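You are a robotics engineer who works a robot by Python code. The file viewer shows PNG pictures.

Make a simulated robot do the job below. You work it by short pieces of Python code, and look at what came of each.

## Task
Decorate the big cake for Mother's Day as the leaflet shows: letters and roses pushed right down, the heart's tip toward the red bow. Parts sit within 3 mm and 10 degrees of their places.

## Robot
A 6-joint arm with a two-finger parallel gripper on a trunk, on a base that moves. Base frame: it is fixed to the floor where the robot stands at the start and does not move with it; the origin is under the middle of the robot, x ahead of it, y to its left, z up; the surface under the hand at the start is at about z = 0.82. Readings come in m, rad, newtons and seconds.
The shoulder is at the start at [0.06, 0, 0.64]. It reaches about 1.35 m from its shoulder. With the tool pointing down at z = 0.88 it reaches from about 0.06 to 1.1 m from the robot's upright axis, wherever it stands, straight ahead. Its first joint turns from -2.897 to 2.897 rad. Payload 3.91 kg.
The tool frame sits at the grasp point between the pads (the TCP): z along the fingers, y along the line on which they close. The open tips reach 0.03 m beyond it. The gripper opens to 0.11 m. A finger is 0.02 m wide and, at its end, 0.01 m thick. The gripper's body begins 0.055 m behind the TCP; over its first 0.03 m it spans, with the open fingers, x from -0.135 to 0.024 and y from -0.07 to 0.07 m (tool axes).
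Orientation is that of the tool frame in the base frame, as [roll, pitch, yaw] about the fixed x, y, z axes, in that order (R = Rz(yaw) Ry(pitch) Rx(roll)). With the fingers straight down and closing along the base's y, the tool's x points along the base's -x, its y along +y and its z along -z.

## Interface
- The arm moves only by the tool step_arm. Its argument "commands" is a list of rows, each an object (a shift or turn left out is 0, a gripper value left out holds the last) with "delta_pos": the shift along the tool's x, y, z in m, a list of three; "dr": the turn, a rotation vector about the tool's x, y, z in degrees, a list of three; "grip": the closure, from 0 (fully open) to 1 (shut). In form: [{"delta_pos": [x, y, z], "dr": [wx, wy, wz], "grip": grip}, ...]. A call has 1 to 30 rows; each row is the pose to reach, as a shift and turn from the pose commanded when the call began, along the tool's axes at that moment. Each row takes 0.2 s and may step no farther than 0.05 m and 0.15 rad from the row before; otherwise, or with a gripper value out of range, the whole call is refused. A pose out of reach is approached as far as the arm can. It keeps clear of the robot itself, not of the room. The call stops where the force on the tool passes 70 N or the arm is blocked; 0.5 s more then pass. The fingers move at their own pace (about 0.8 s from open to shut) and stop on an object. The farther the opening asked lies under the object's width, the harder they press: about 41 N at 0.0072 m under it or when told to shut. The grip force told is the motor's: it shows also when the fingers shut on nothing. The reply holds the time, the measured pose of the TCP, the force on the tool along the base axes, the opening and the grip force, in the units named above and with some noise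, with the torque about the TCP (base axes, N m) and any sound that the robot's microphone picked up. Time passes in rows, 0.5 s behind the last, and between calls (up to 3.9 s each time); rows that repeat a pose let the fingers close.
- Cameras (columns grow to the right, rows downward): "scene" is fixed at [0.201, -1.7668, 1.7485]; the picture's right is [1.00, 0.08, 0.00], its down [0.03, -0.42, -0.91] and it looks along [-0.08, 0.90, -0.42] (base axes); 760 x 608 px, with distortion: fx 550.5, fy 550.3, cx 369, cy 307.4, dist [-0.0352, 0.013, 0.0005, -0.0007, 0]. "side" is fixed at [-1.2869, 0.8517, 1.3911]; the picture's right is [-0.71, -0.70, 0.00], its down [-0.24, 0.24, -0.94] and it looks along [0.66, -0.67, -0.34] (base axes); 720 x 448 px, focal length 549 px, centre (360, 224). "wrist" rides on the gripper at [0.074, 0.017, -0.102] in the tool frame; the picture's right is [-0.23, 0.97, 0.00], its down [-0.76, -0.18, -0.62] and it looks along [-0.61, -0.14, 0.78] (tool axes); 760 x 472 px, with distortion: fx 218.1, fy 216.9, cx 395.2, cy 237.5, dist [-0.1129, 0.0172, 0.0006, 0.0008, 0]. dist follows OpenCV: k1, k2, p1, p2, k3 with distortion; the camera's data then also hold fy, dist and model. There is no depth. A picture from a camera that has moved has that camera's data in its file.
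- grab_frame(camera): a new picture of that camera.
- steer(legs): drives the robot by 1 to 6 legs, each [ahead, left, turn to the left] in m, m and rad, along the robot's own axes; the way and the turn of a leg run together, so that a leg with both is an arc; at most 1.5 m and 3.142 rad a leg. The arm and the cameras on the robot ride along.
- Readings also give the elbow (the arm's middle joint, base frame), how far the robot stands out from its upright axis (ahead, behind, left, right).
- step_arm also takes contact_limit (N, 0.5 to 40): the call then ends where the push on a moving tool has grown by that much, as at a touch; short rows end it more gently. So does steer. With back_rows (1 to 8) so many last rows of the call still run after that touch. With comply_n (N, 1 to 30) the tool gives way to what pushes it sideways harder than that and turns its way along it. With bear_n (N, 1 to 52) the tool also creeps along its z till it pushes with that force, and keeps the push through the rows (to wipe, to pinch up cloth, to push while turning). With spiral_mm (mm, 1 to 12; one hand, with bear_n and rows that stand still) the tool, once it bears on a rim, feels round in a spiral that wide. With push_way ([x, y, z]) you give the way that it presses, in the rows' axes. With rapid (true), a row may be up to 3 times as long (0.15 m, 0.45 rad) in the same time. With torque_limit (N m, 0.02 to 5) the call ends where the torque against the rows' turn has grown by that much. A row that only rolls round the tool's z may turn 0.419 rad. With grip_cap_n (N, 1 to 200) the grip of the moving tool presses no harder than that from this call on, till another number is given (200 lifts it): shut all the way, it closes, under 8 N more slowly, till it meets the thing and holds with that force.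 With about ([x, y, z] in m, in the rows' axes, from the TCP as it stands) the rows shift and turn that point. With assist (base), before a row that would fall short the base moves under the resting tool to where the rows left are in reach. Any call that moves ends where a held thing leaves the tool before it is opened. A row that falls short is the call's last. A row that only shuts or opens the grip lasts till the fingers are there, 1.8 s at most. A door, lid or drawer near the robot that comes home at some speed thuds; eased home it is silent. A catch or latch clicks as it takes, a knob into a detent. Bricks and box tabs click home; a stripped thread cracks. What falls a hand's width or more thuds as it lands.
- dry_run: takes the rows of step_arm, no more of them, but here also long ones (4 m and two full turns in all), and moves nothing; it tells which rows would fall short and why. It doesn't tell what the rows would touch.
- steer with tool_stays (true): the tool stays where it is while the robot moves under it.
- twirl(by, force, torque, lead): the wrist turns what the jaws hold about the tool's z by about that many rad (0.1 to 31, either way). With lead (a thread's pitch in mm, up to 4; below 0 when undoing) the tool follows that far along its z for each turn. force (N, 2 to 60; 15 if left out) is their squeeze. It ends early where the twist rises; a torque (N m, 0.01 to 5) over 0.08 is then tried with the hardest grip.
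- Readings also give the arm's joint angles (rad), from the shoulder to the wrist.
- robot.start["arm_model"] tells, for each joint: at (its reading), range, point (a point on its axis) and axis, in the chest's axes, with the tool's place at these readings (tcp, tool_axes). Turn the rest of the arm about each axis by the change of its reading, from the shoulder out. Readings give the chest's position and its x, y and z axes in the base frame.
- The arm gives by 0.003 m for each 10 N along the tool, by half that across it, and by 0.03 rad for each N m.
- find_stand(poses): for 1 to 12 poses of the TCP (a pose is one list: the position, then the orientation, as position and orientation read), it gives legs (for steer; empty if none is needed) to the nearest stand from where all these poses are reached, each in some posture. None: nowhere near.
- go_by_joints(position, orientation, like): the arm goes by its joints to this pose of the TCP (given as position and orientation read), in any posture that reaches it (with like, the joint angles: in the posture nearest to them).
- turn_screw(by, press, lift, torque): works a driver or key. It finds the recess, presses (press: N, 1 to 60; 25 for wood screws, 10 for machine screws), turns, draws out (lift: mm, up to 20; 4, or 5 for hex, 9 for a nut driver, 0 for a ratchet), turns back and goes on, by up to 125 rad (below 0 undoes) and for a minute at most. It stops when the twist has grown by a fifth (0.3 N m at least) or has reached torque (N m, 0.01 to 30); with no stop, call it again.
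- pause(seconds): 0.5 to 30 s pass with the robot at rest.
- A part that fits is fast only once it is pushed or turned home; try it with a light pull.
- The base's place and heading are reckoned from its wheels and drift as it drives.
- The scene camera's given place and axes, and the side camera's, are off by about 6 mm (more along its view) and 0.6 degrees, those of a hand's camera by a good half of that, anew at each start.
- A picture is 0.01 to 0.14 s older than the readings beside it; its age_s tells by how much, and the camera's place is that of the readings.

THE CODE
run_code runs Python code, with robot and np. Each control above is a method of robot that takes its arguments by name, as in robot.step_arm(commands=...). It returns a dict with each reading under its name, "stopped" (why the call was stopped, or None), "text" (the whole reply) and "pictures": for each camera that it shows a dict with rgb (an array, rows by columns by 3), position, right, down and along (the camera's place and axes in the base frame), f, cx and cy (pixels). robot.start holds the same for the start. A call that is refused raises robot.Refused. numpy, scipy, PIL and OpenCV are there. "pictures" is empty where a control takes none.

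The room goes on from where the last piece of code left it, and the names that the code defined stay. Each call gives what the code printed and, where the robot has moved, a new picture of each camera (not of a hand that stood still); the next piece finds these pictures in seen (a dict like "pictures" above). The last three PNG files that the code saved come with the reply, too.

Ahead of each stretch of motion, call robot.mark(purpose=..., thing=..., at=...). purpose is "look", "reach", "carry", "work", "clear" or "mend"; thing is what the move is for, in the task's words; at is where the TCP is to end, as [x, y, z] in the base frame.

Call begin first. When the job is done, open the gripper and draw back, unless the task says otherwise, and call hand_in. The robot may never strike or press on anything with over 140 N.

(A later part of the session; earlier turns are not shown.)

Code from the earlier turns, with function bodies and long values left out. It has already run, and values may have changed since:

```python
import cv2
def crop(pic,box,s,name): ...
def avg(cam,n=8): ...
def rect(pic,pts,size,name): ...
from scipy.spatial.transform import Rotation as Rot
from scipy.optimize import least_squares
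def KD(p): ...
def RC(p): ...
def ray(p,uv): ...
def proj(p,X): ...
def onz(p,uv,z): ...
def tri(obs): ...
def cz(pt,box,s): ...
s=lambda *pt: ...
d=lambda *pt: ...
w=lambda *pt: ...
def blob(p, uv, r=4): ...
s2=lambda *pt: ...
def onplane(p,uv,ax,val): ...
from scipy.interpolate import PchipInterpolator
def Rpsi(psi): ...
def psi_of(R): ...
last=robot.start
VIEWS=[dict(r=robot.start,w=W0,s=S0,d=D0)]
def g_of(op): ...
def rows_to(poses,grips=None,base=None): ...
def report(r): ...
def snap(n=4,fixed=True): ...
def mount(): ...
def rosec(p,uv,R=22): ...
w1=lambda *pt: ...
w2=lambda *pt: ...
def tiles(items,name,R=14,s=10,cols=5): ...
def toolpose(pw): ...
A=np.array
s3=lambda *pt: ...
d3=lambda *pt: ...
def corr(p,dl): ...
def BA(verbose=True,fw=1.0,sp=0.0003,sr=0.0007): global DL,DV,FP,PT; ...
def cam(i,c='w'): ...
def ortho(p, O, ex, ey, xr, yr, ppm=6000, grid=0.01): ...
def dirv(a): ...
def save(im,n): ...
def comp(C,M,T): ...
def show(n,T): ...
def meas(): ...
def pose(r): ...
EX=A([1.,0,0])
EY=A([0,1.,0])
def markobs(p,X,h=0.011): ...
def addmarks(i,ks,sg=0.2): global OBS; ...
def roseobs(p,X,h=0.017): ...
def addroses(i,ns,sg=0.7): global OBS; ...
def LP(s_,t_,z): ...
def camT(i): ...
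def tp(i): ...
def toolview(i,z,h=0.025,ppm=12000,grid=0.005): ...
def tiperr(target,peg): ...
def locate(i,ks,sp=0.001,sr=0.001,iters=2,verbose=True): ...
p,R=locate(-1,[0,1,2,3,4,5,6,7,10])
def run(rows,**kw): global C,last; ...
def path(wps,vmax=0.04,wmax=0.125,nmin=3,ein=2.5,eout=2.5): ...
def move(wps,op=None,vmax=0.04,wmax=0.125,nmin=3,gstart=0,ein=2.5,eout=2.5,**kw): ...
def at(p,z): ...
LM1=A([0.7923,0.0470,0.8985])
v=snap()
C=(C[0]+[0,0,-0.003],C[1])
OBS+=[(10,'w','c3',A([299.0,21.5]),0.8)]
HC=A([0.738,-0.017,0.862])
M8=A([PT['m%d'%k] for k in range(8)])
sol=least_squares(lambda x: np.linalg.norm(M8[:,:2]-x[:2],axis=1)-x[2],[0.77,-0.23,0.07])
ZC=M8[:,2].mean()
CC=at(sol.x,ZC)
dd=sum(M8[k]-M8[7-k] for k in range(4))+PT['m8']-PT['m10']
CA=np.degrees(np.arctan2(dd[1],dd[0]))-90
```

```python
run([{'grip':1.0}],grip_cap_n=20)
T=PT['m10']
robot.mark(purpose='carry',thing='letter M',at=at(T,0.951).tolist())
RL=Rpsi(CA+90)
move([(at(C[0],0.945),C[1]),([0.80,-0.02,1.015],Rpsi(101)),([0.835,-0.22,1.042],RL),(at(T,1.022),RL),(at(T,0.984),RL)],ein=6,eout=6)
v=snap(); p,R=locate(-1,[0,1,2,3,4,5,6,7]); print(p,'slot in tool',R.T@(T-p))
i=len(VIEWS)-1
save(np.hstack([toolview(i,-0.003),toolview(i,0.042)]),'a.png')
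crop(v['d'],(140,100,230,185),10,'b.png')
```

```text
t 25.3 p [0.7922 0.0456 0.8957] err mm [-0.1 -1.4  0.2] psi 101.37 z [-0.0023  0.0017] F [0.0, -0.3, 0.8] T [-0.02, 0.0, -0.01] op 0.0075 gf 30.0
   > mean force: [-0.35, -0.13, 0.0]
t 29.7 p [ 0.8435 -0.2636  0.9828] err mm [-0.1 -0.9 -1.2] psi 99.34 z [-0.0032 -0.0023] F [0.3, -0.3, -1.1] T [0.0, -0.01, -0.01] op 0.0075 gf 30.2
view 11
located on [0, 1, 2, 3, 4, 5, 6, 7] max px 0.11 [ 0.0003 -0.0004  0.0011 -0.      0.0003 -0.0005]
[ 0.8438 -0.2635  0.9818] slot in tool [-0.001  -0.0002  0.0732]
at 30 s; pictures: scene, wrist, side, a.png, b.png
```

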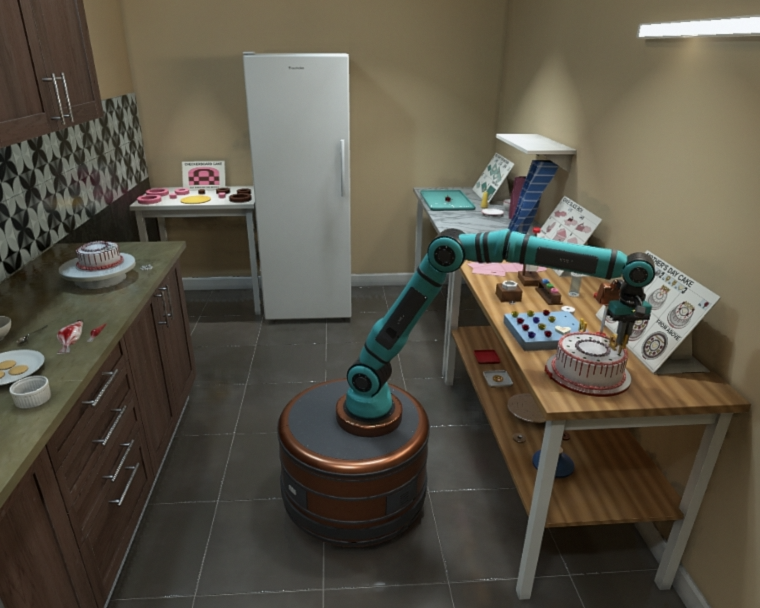

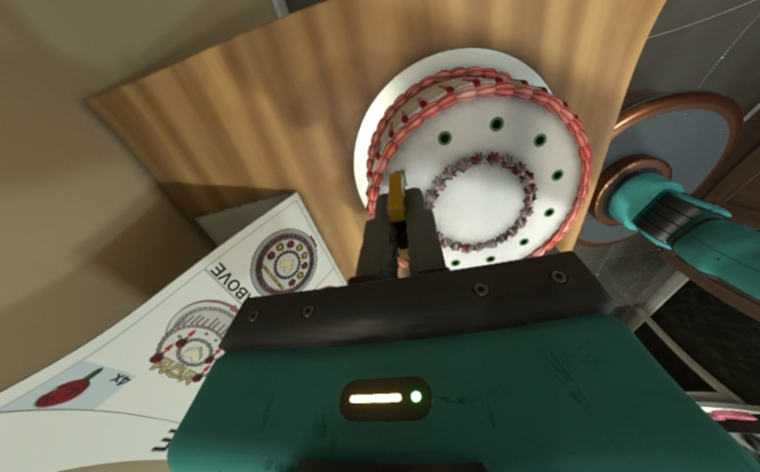

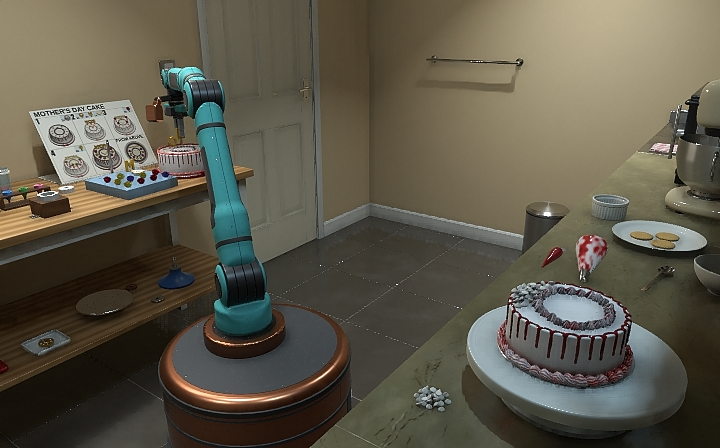

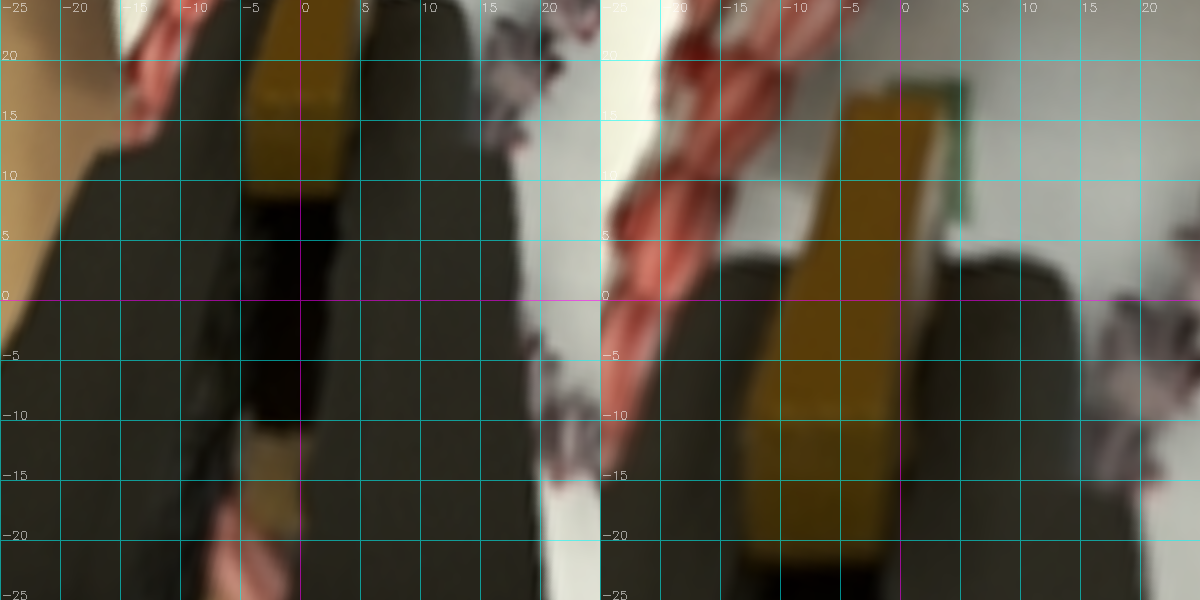

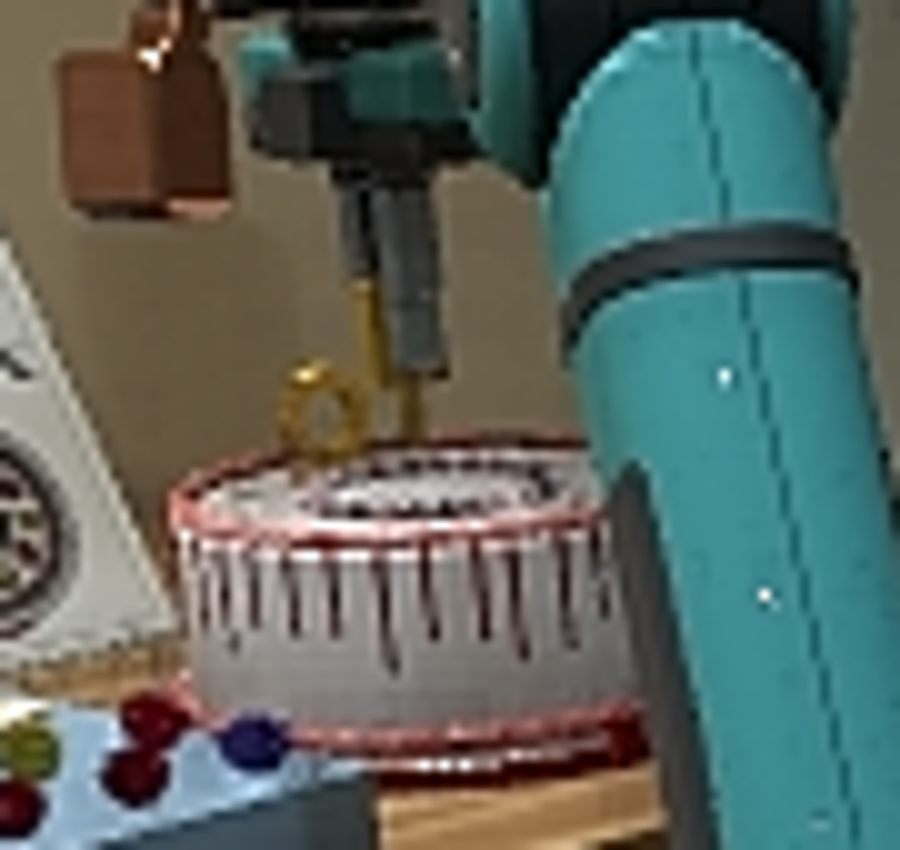

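```python
robot.mark(purpose='work',thing='letter M',at=at(T,0.951).tolist())
rows=[{'delta_pos':[0.0,0.0004,z]} for z in (0.003,0.007,0.011,0.016,0.021,0.026,0.029,0.031,0.033,0.035,0.037,0.039,0.041)]
run(rows,contact_limit=12)
v=snap(); p,R=locate(-1,[2,3,4,5,6,7]); print(p,'slot in tool',R.T@(T-p))
i=len(VIEWS)-1
save(np.hstack([toolview(i,-0.003),toolview(i,0.042)]),'a.png')
crop(v['d'],(140,100,230,185),10,'b.png')
```

```text
t 32.9 p [ 0.843  -0.2637  0.9447] err mm [-0.2 -0.9  1.7] psi 99.37 z [-0.0041 -0.0012] F [-1.5, -0.5, 5.8] T [0.05, 0.0, 0.03] op 0.0078 gf 30.2
view 12
located on [3, 4, 5, 6, 7] max px 0.15 [-0.0001  0.0038 -0.0033 -0.0003  0.0002  0.0004]
[ 0.8433 -0.2625  0.95  ] slot in tool [ 0.0002 -0.0004  0.0413]
at 33 s; pictures: scene, wrist, side, a.png, b.png
```

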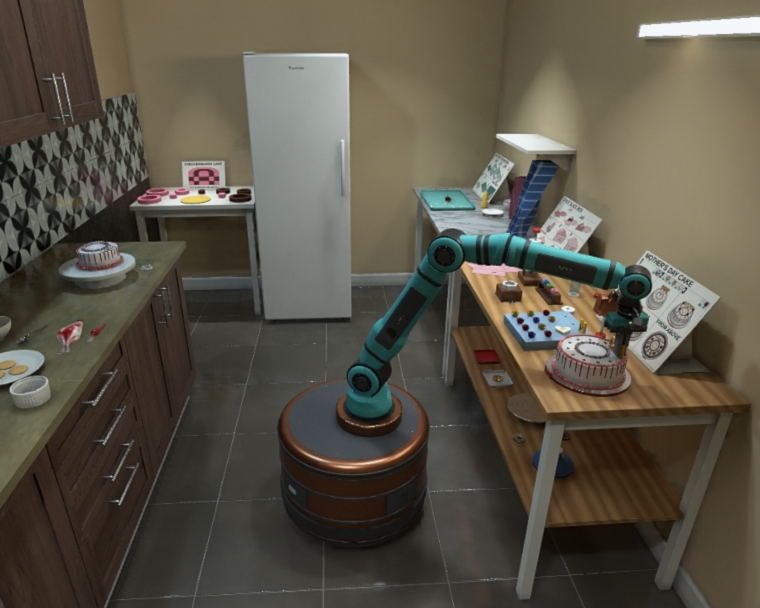

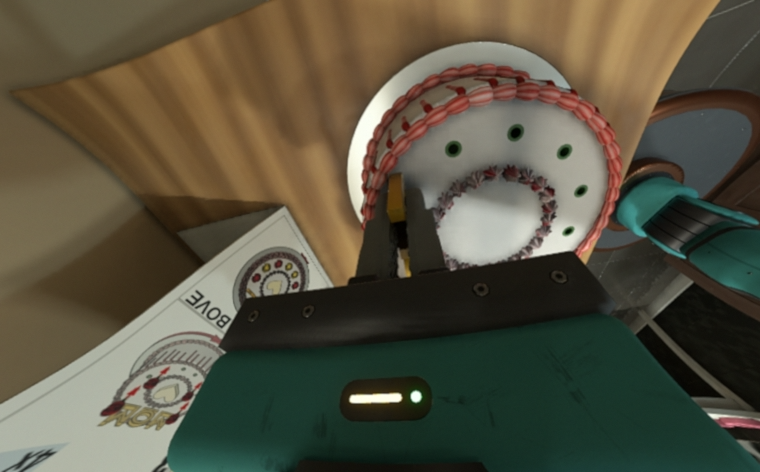

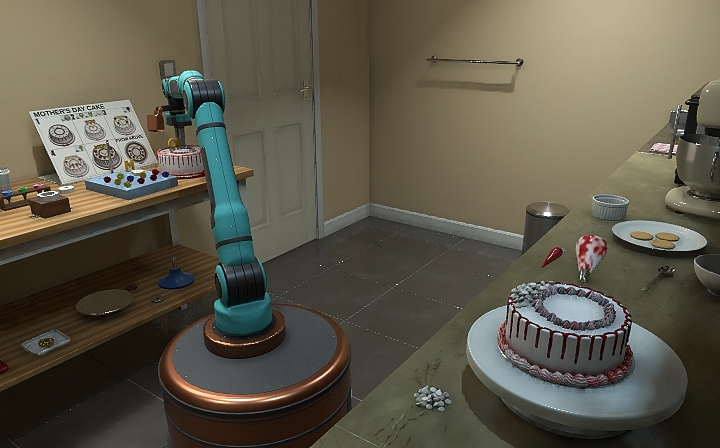

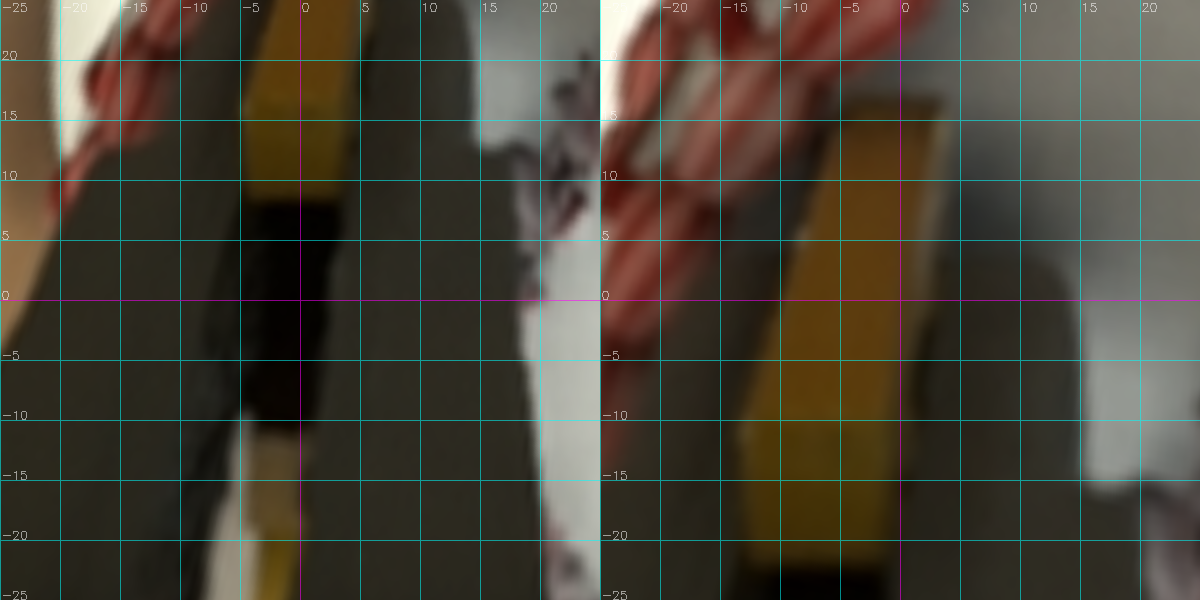

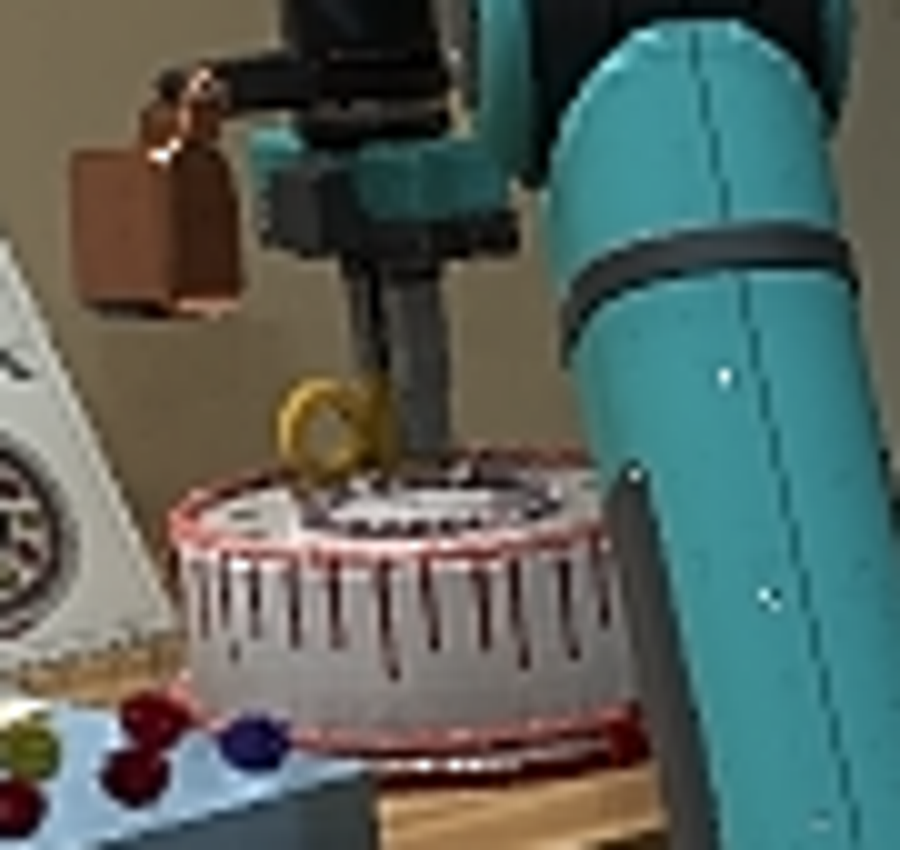

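```python
robot.mark(purpose='clear',thing='letter M',at=at(T,1.0).tolist())
run([{'delta_pos':[0,0,-0.005]},{'delta_pos':[0,0,-0.008]},{'delta_pos':[0,0,-0.008],'grip':g_of(0.023)}])
v=snap(); p,R=locate(-1,[3,4,5,6,7]); print(p,'slot in tool',R.T@(T-p))
def cr(pic,box,s): return cv2.resize(pic['rgb'][box[1]:box[3],box[0]:box[2]],None,fx=s,fy=s,interpolation=cv2.INTER_CUBIC)
save(np.hstack([cr(VIEWS[i]['d'],(150,125,195,185),8) for i in (0,11,12,13)]),'a.png')
save(np.vstack([np.hstack([cr(VIEWS[i]['s'],(540,320,640,400),7) for i in q]) for q in ((0,11),(12,13))]),'b.png')
```

```text
t 34.5 p [ 0.8429 -0.2626  0.9515] err mm [-0.3  0.1  0.5] psi 99.37 z [-0.0047  0.0006] F [-0.2, 0.7, -0.3] T [-0.01, -0.03, 0.02] op 0.0227 gf 0.0
view 13
located on [3, 4, 5, 6, 7] max px 0.11 [ 0.0001 -0.0007  0.001   0.0001 -0.0003  0.0003]
[ 0.8429 -0.2627  0.9504] slot in tool [ 0.0002 -0.0008  0.0418]
at 34 s; pictures: scene, wrist, side, a.png, b.png
```

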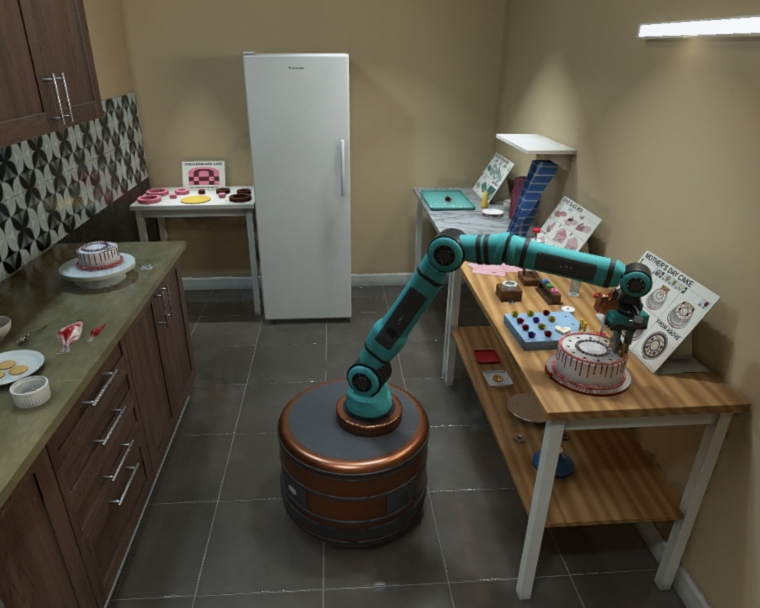

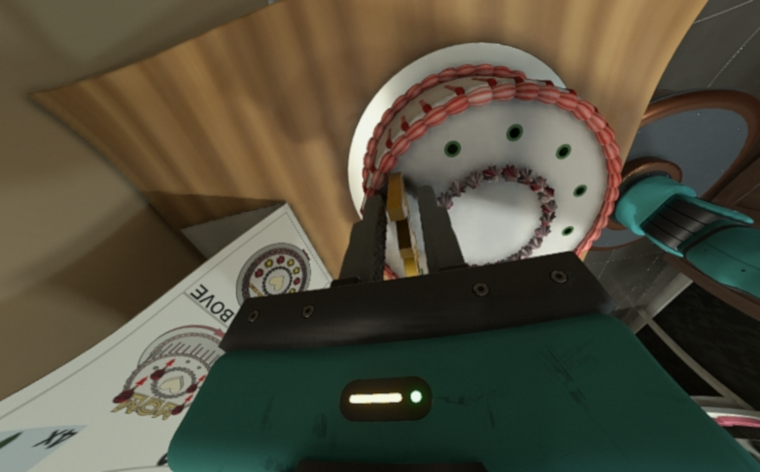

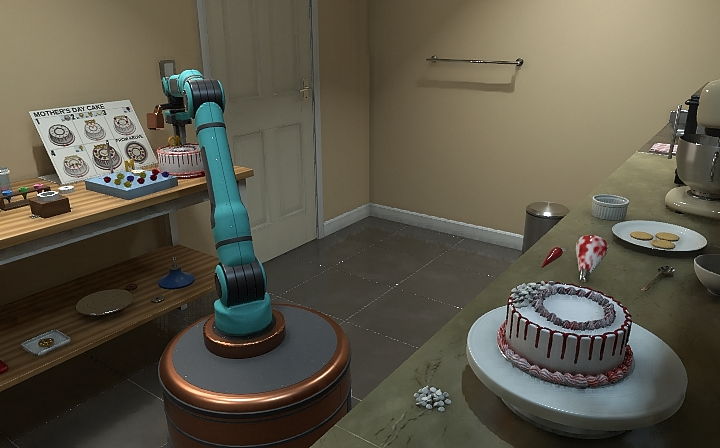

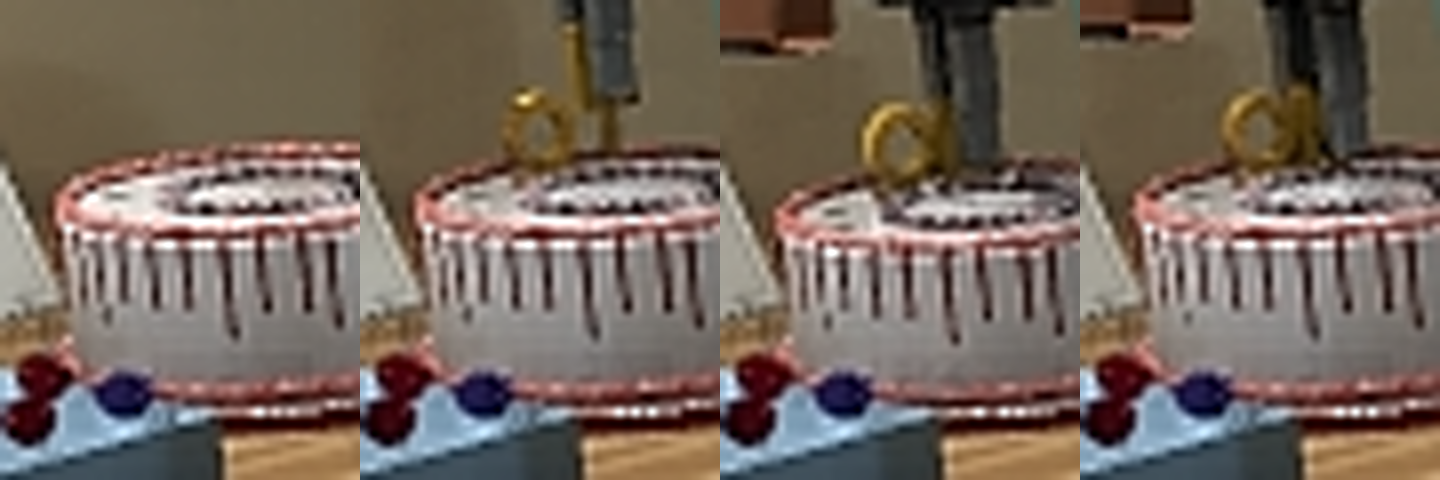

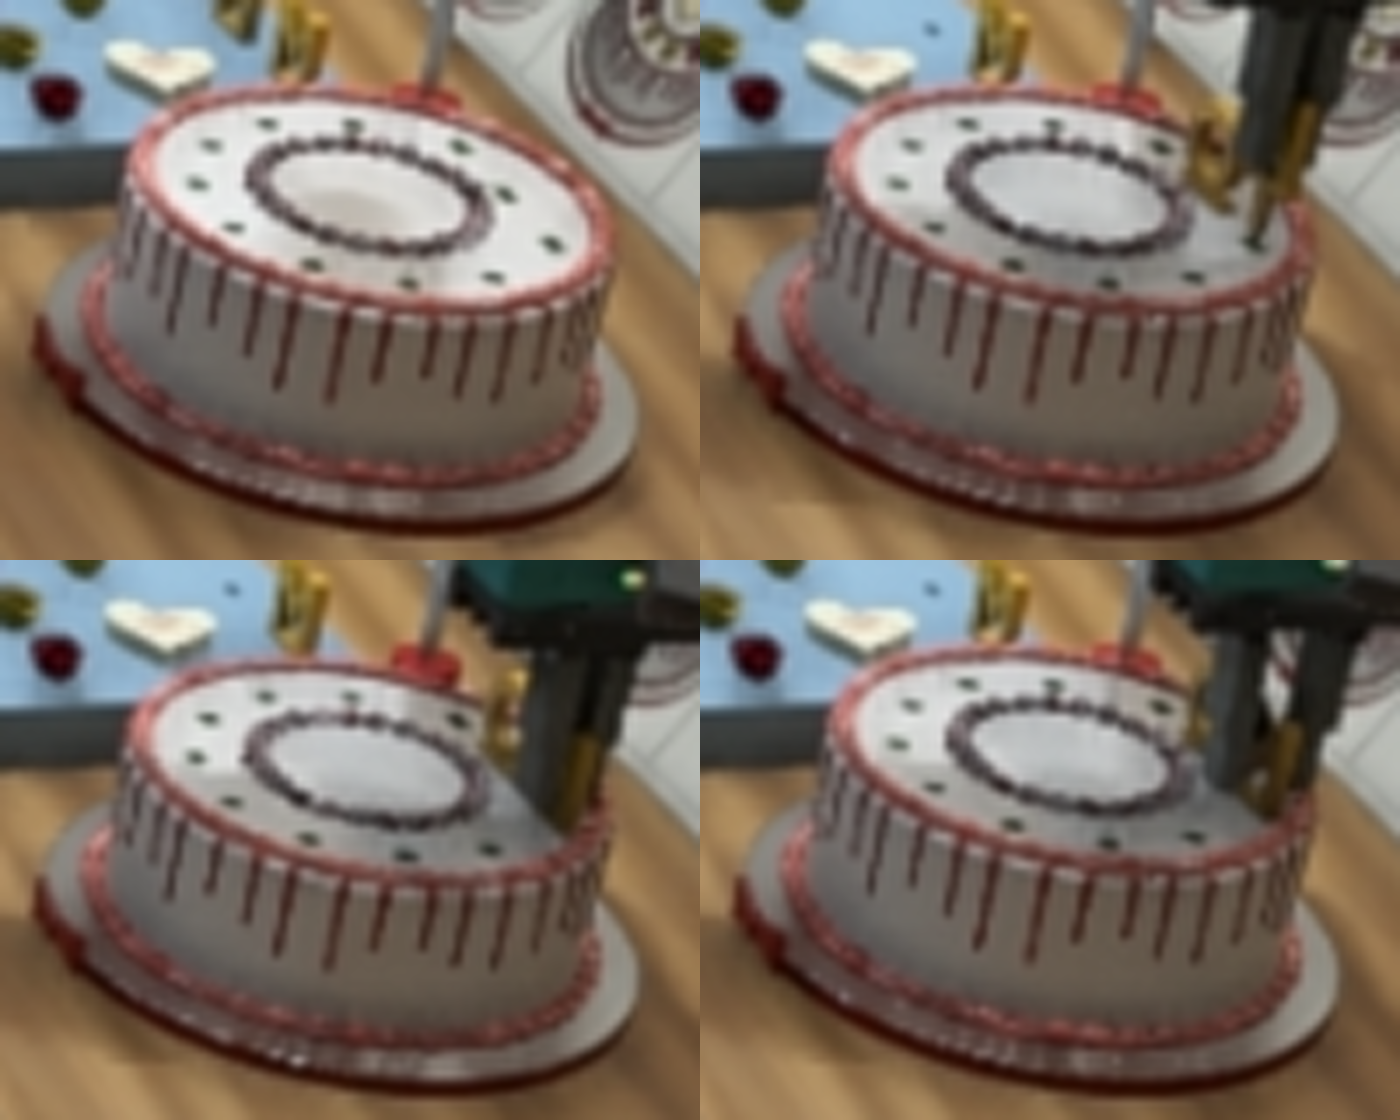

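```python
OBS=[o for o in OBS if o[0]!=8]
addmarks(11,range(8)); addmarks(13,[3,4,5,6,7])
BA(sp=0.0007,sr=0.001,verbose=False)
print(DL['w'],[ (i,(DV[i][:3]*1000).round(1)) for i in DV],PT['m8'],PT['m9'],PT['m10'])
LM2=LP(-70.1,1.0,0.897)
robot.mark(purpose='reach',thing='letter M',at=LM2.tolist())
move([(at(C[0],0.995),C[1]),([0.825,-0.15,1.008],Rpsi(100.5)),(at(LM2,0.96),Rpsi(101.4)),(LM2,Rpsi(101.4))],ein=5,eout=6)
v=snap(); i=len(VIEWS)-1
save(np.hstack([toolview(i,tp(i)[0][2]-0.8987),toolview(i,tp(i)[0][2]-0.8537)]),'a.png')
crop(v['d'],(100,110,220,195),10,'c.png')
```

```text
11 0 [-0.02 -0.04] 75
11 1 [ 0.03 -0.04] 75
11 2 [0.05 0.13] 75
11 3 [-0.05  0.01] 77
11 4 [0.03 0.09] 82
11 5 [ 0.03 -0.07] 85
11 6 [-0.07 -0.06] 84
11 7 [0.02 0.04] 84
13 3 [-0.06 -0.07] 82
13 4 [0.01 0.1 ] 83
13 5 [ 0.01 -0.03] 84
13 6 [-0.   -0.05] 87
13 7 [0.02 0.07] 86
[-0.0037 -0.0009  0.0054 -0.0062 -0.0001 -0.0072] [(0, array([ 0.8, -1. , -0.1])), (1, array([ 0.3,  0.2, -0.5])), (2, array([0.4, 0.3, 0.2])), (3, array([-0.1,  0.1, -0.4])), (5, array([-0.4, -0.3,  0.1])), (6, array([-0.8, -1.2, -0.3])), (7, array([ 0.1,  0.5, -0.4])), (10, array([-0.1, -0.3, -0.6])), (11, array([0.2, 0. , 0.4])), (13, array([-0.1, -0.3,  0.4]))] [ 0.8298 -0.178   0.9094] [ 0.8364 -0.2204  0.9093] [ 0.8437 -0.2627  0.9093]
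t 38.4 p [ 0.8046 -0.0176  0.8998] err mm [-0.8 -1.2  2.8] psi 101.21 z [-0.0011 -0.0001] F [-1.1, 0.8, -0.9] T [0.01, 0.0, -0.01] op 0.0227 gf 0.0
view 14
at 38 s; pictures: scene, wrist, side, a.png, c.png
```

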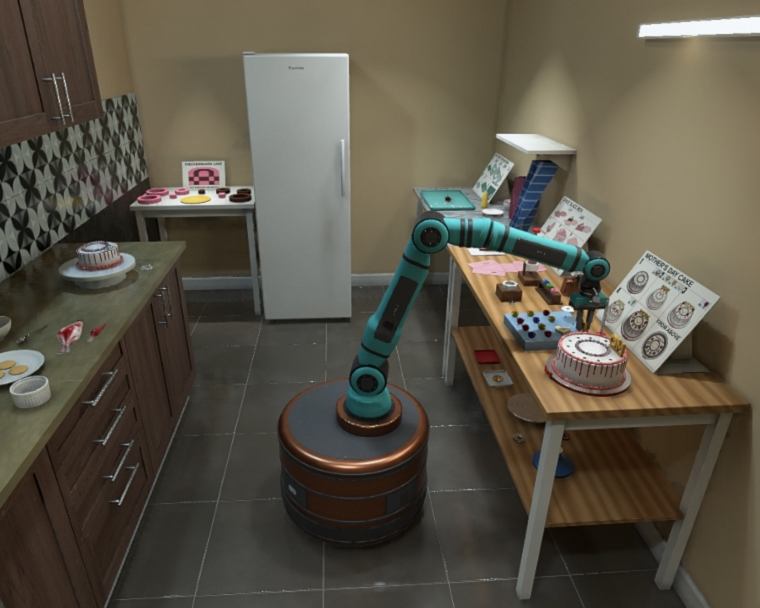

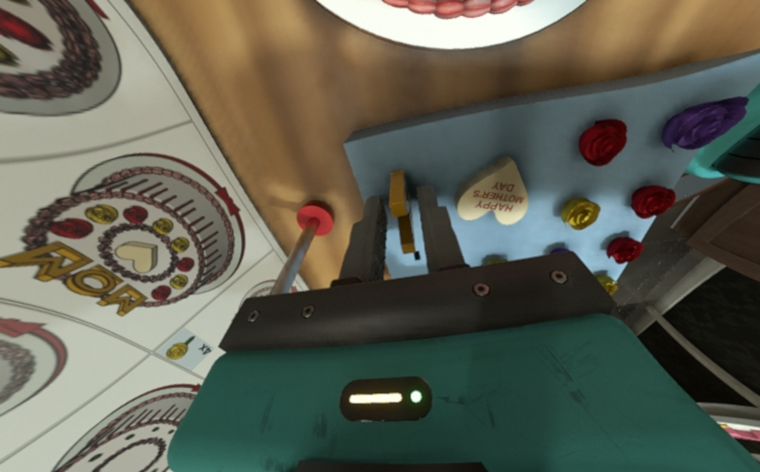

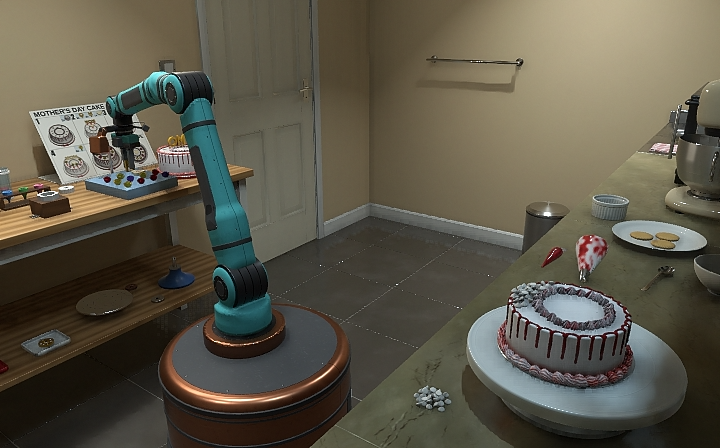

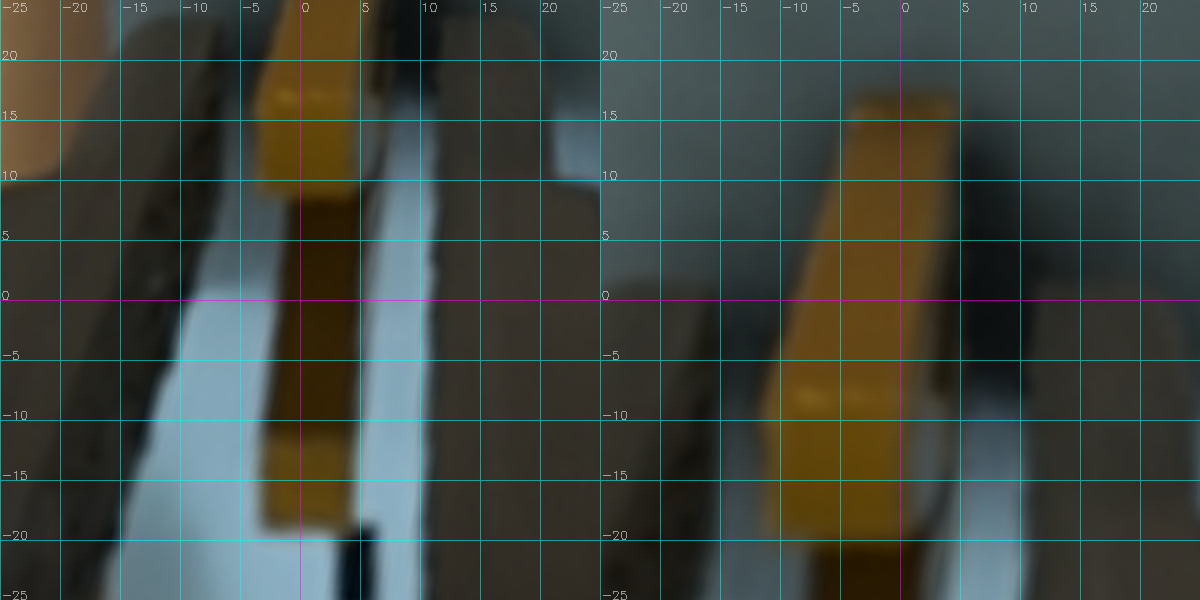

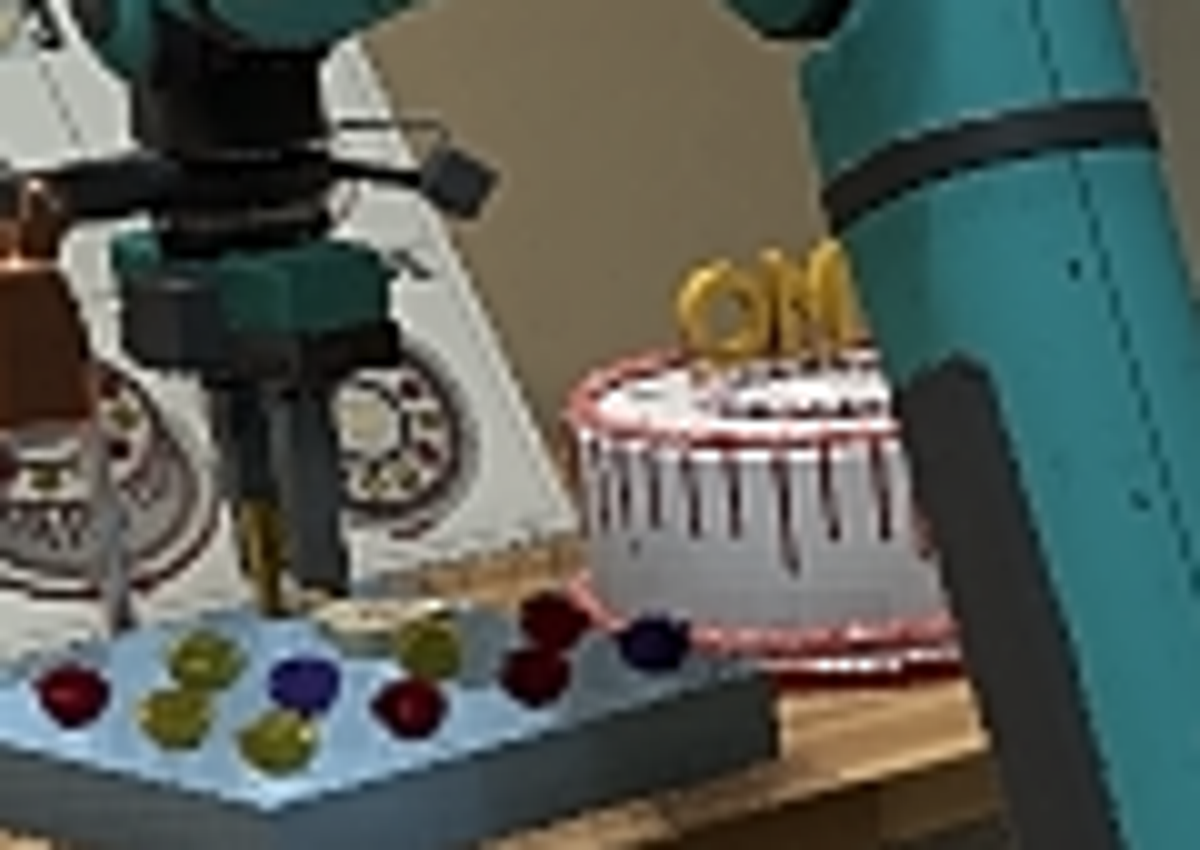

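```python
run([{'grip':1.0}],grip_cap_n=20)
T=PT['m8']
robot.mark(purpose='carry',thing='letter M',at=at(T,0.955).tolist())
Tc=T-0.0005*dirv(99.4)
move([(at(C[0],0.945),C[1]),([0.813,-0.07,1.008],Rpsi(100.5)),(at(Tc,1.01),RL),(at(Tc,0.986),RL)],ein=6,eout=6)
v=snap(); p,R=locate(-1,[0,1,2,3,4,5,6,7]); print(p,'slot in tool',R.T@(T-p))
i=len(VIEWS)-1
save(np.hstack([toolview(i,0.0008),toolview(i,0.0458)]),'a.png')
crop(v['d'],(140,100,230,185),10,'b.png')
```

```text
t 39.5 p [ 0.8051 -0.0174  0.8981] err mm [-0.3 -1.   1.1] psi 101.20 z [-0.0036  0.0014] F [-0.4, -0.3, 0.1] T [0.0, 0.03, -0.02] op 0.0077 gf 22.0
   > mean force: [0.01, 0.16, -0.09]
t 43.2 p [ 0.8314 -0.1786  0.9875] err mm [ 1.5 -0.1  1.5] psi 99.60 z [-0.0029 -0.0007] F [0.0, -0.3, -0.7] T [0.01, 0.01, -0.06] op 0.0077 gf 21.9
view 15
located on [0, 1, 2, 3, 4] max px 0.31 [ 0.0006 -0.0006  0.0005 -0.0003  0.0003 -0.0006]
[ 0.831  -0.1785  0.987 ] slot in tool [-0.0007  0.0009  0.0776]
at 43 s; pictures: scene, wrist, side, a.png, b.png
```

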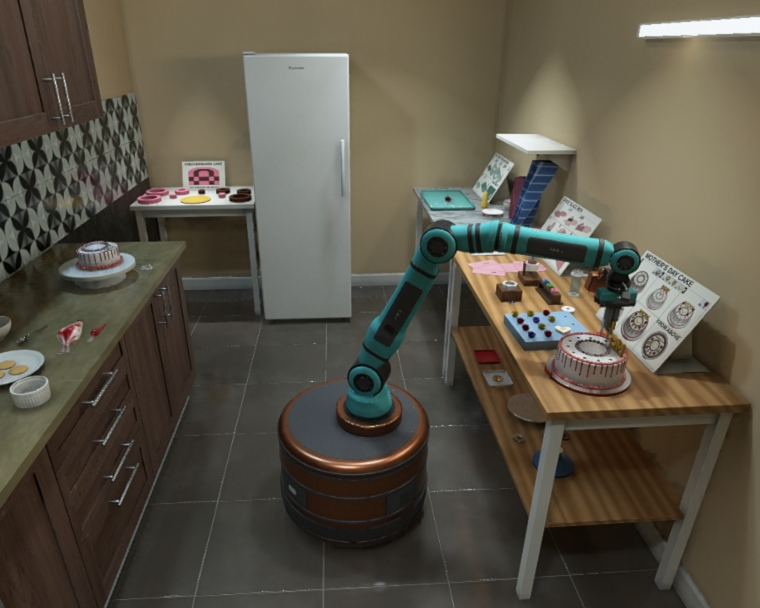

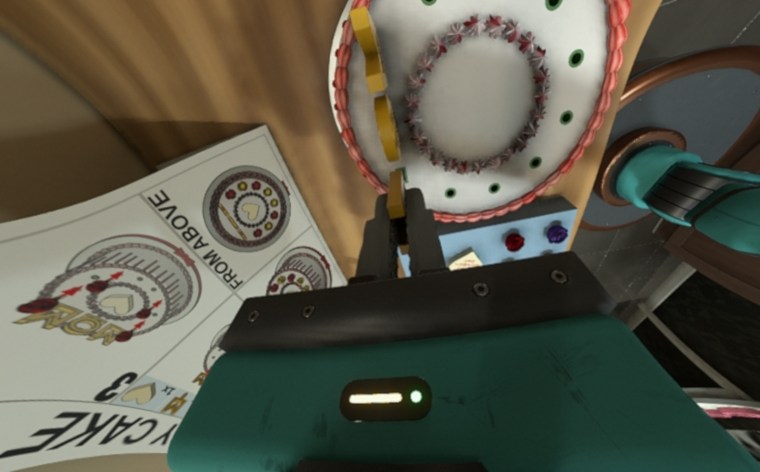

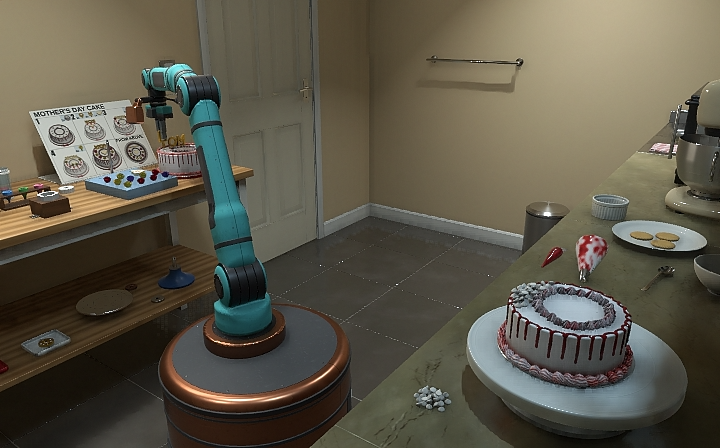

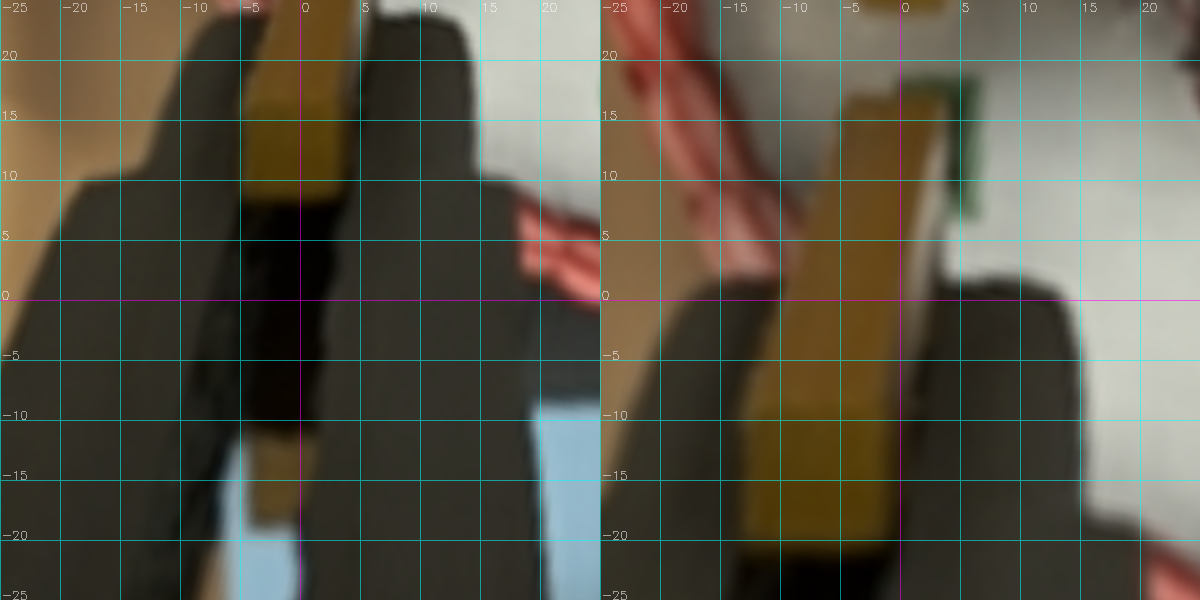

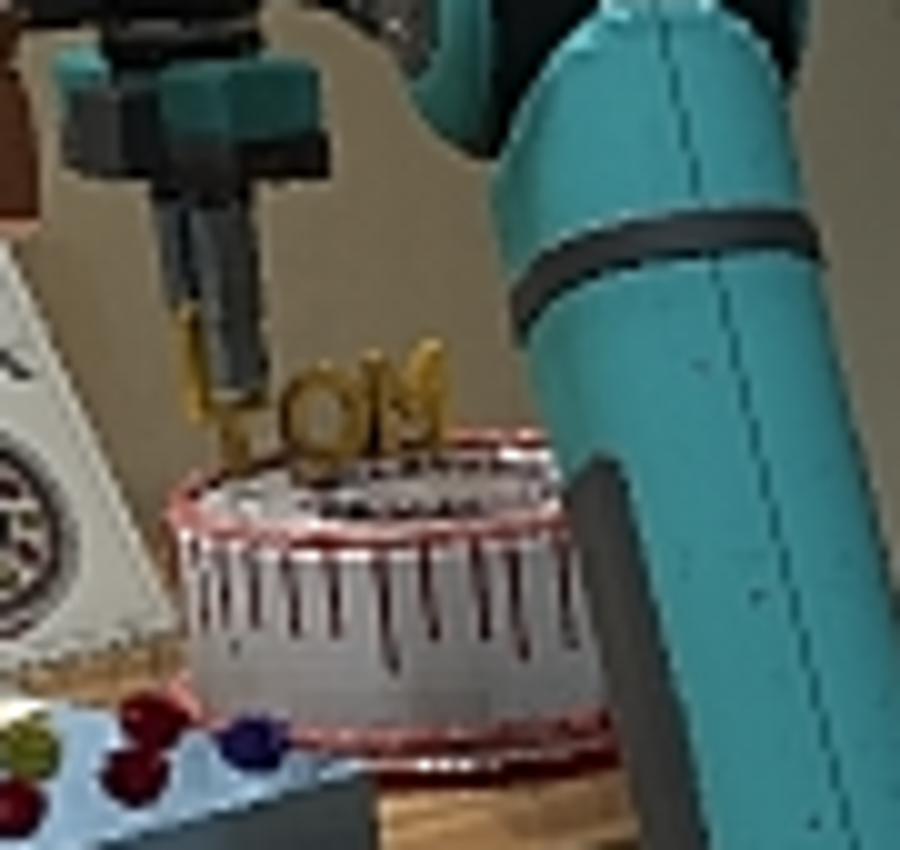

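```python
robot.mark(purpose='work',thing='letter M',at=at(T,0.955).tolist())
rows=[{'delta_pos':[0.0004,0.0012,z]} for z in (0.002,0.005,0.008,0.012,0.017,0.022,0.027,0.031,0.034,0.036,0.038)]
run(rows,contact_limit=11)
v=snap(); p,R=locate(-1,[0,1,2,3,4]); print(p,'slot in tool',R.T@(T-p))
i=len(VIEWS)-1
save(np.hstack([toolview(i,0.0008),toolview(i,0.0458)]),'a.png')
save(np.vstack([np.hstack([ortho(cam(i),at(HC,z),EX,EY,(-0.035,0.035),(-0.035,0.035),7000) for i in (1,10,14)]) for z in (0.8625,0.8645)]),'b.png')
crop(VIEWS[15]['w'],(190,150,310,270),9,'c.png')
```

```text
t 45.7 p [ 0.8289 -0.179   0.9517] err mm [0.1 0.1 3.7] psi 99.06 z [ 0.0017 -0.0002] F [-0.2, 1.0, 11.2] T [0.06, 0.02, 0.01] op 0.0078 gf 21.8
view 16
located on [0, 1, 2, 3, 4] max px 0.44 [ 0.      0.0014 -0.002  -0.0008  0.0005 -0.0013]
[ 0.8288 -0.1791  0.9542] slot in tool [-0.0009 -0.0011  0.0449]
at 46 s; pictures: scene, wrist, side, a.png, b.png, c.png
```

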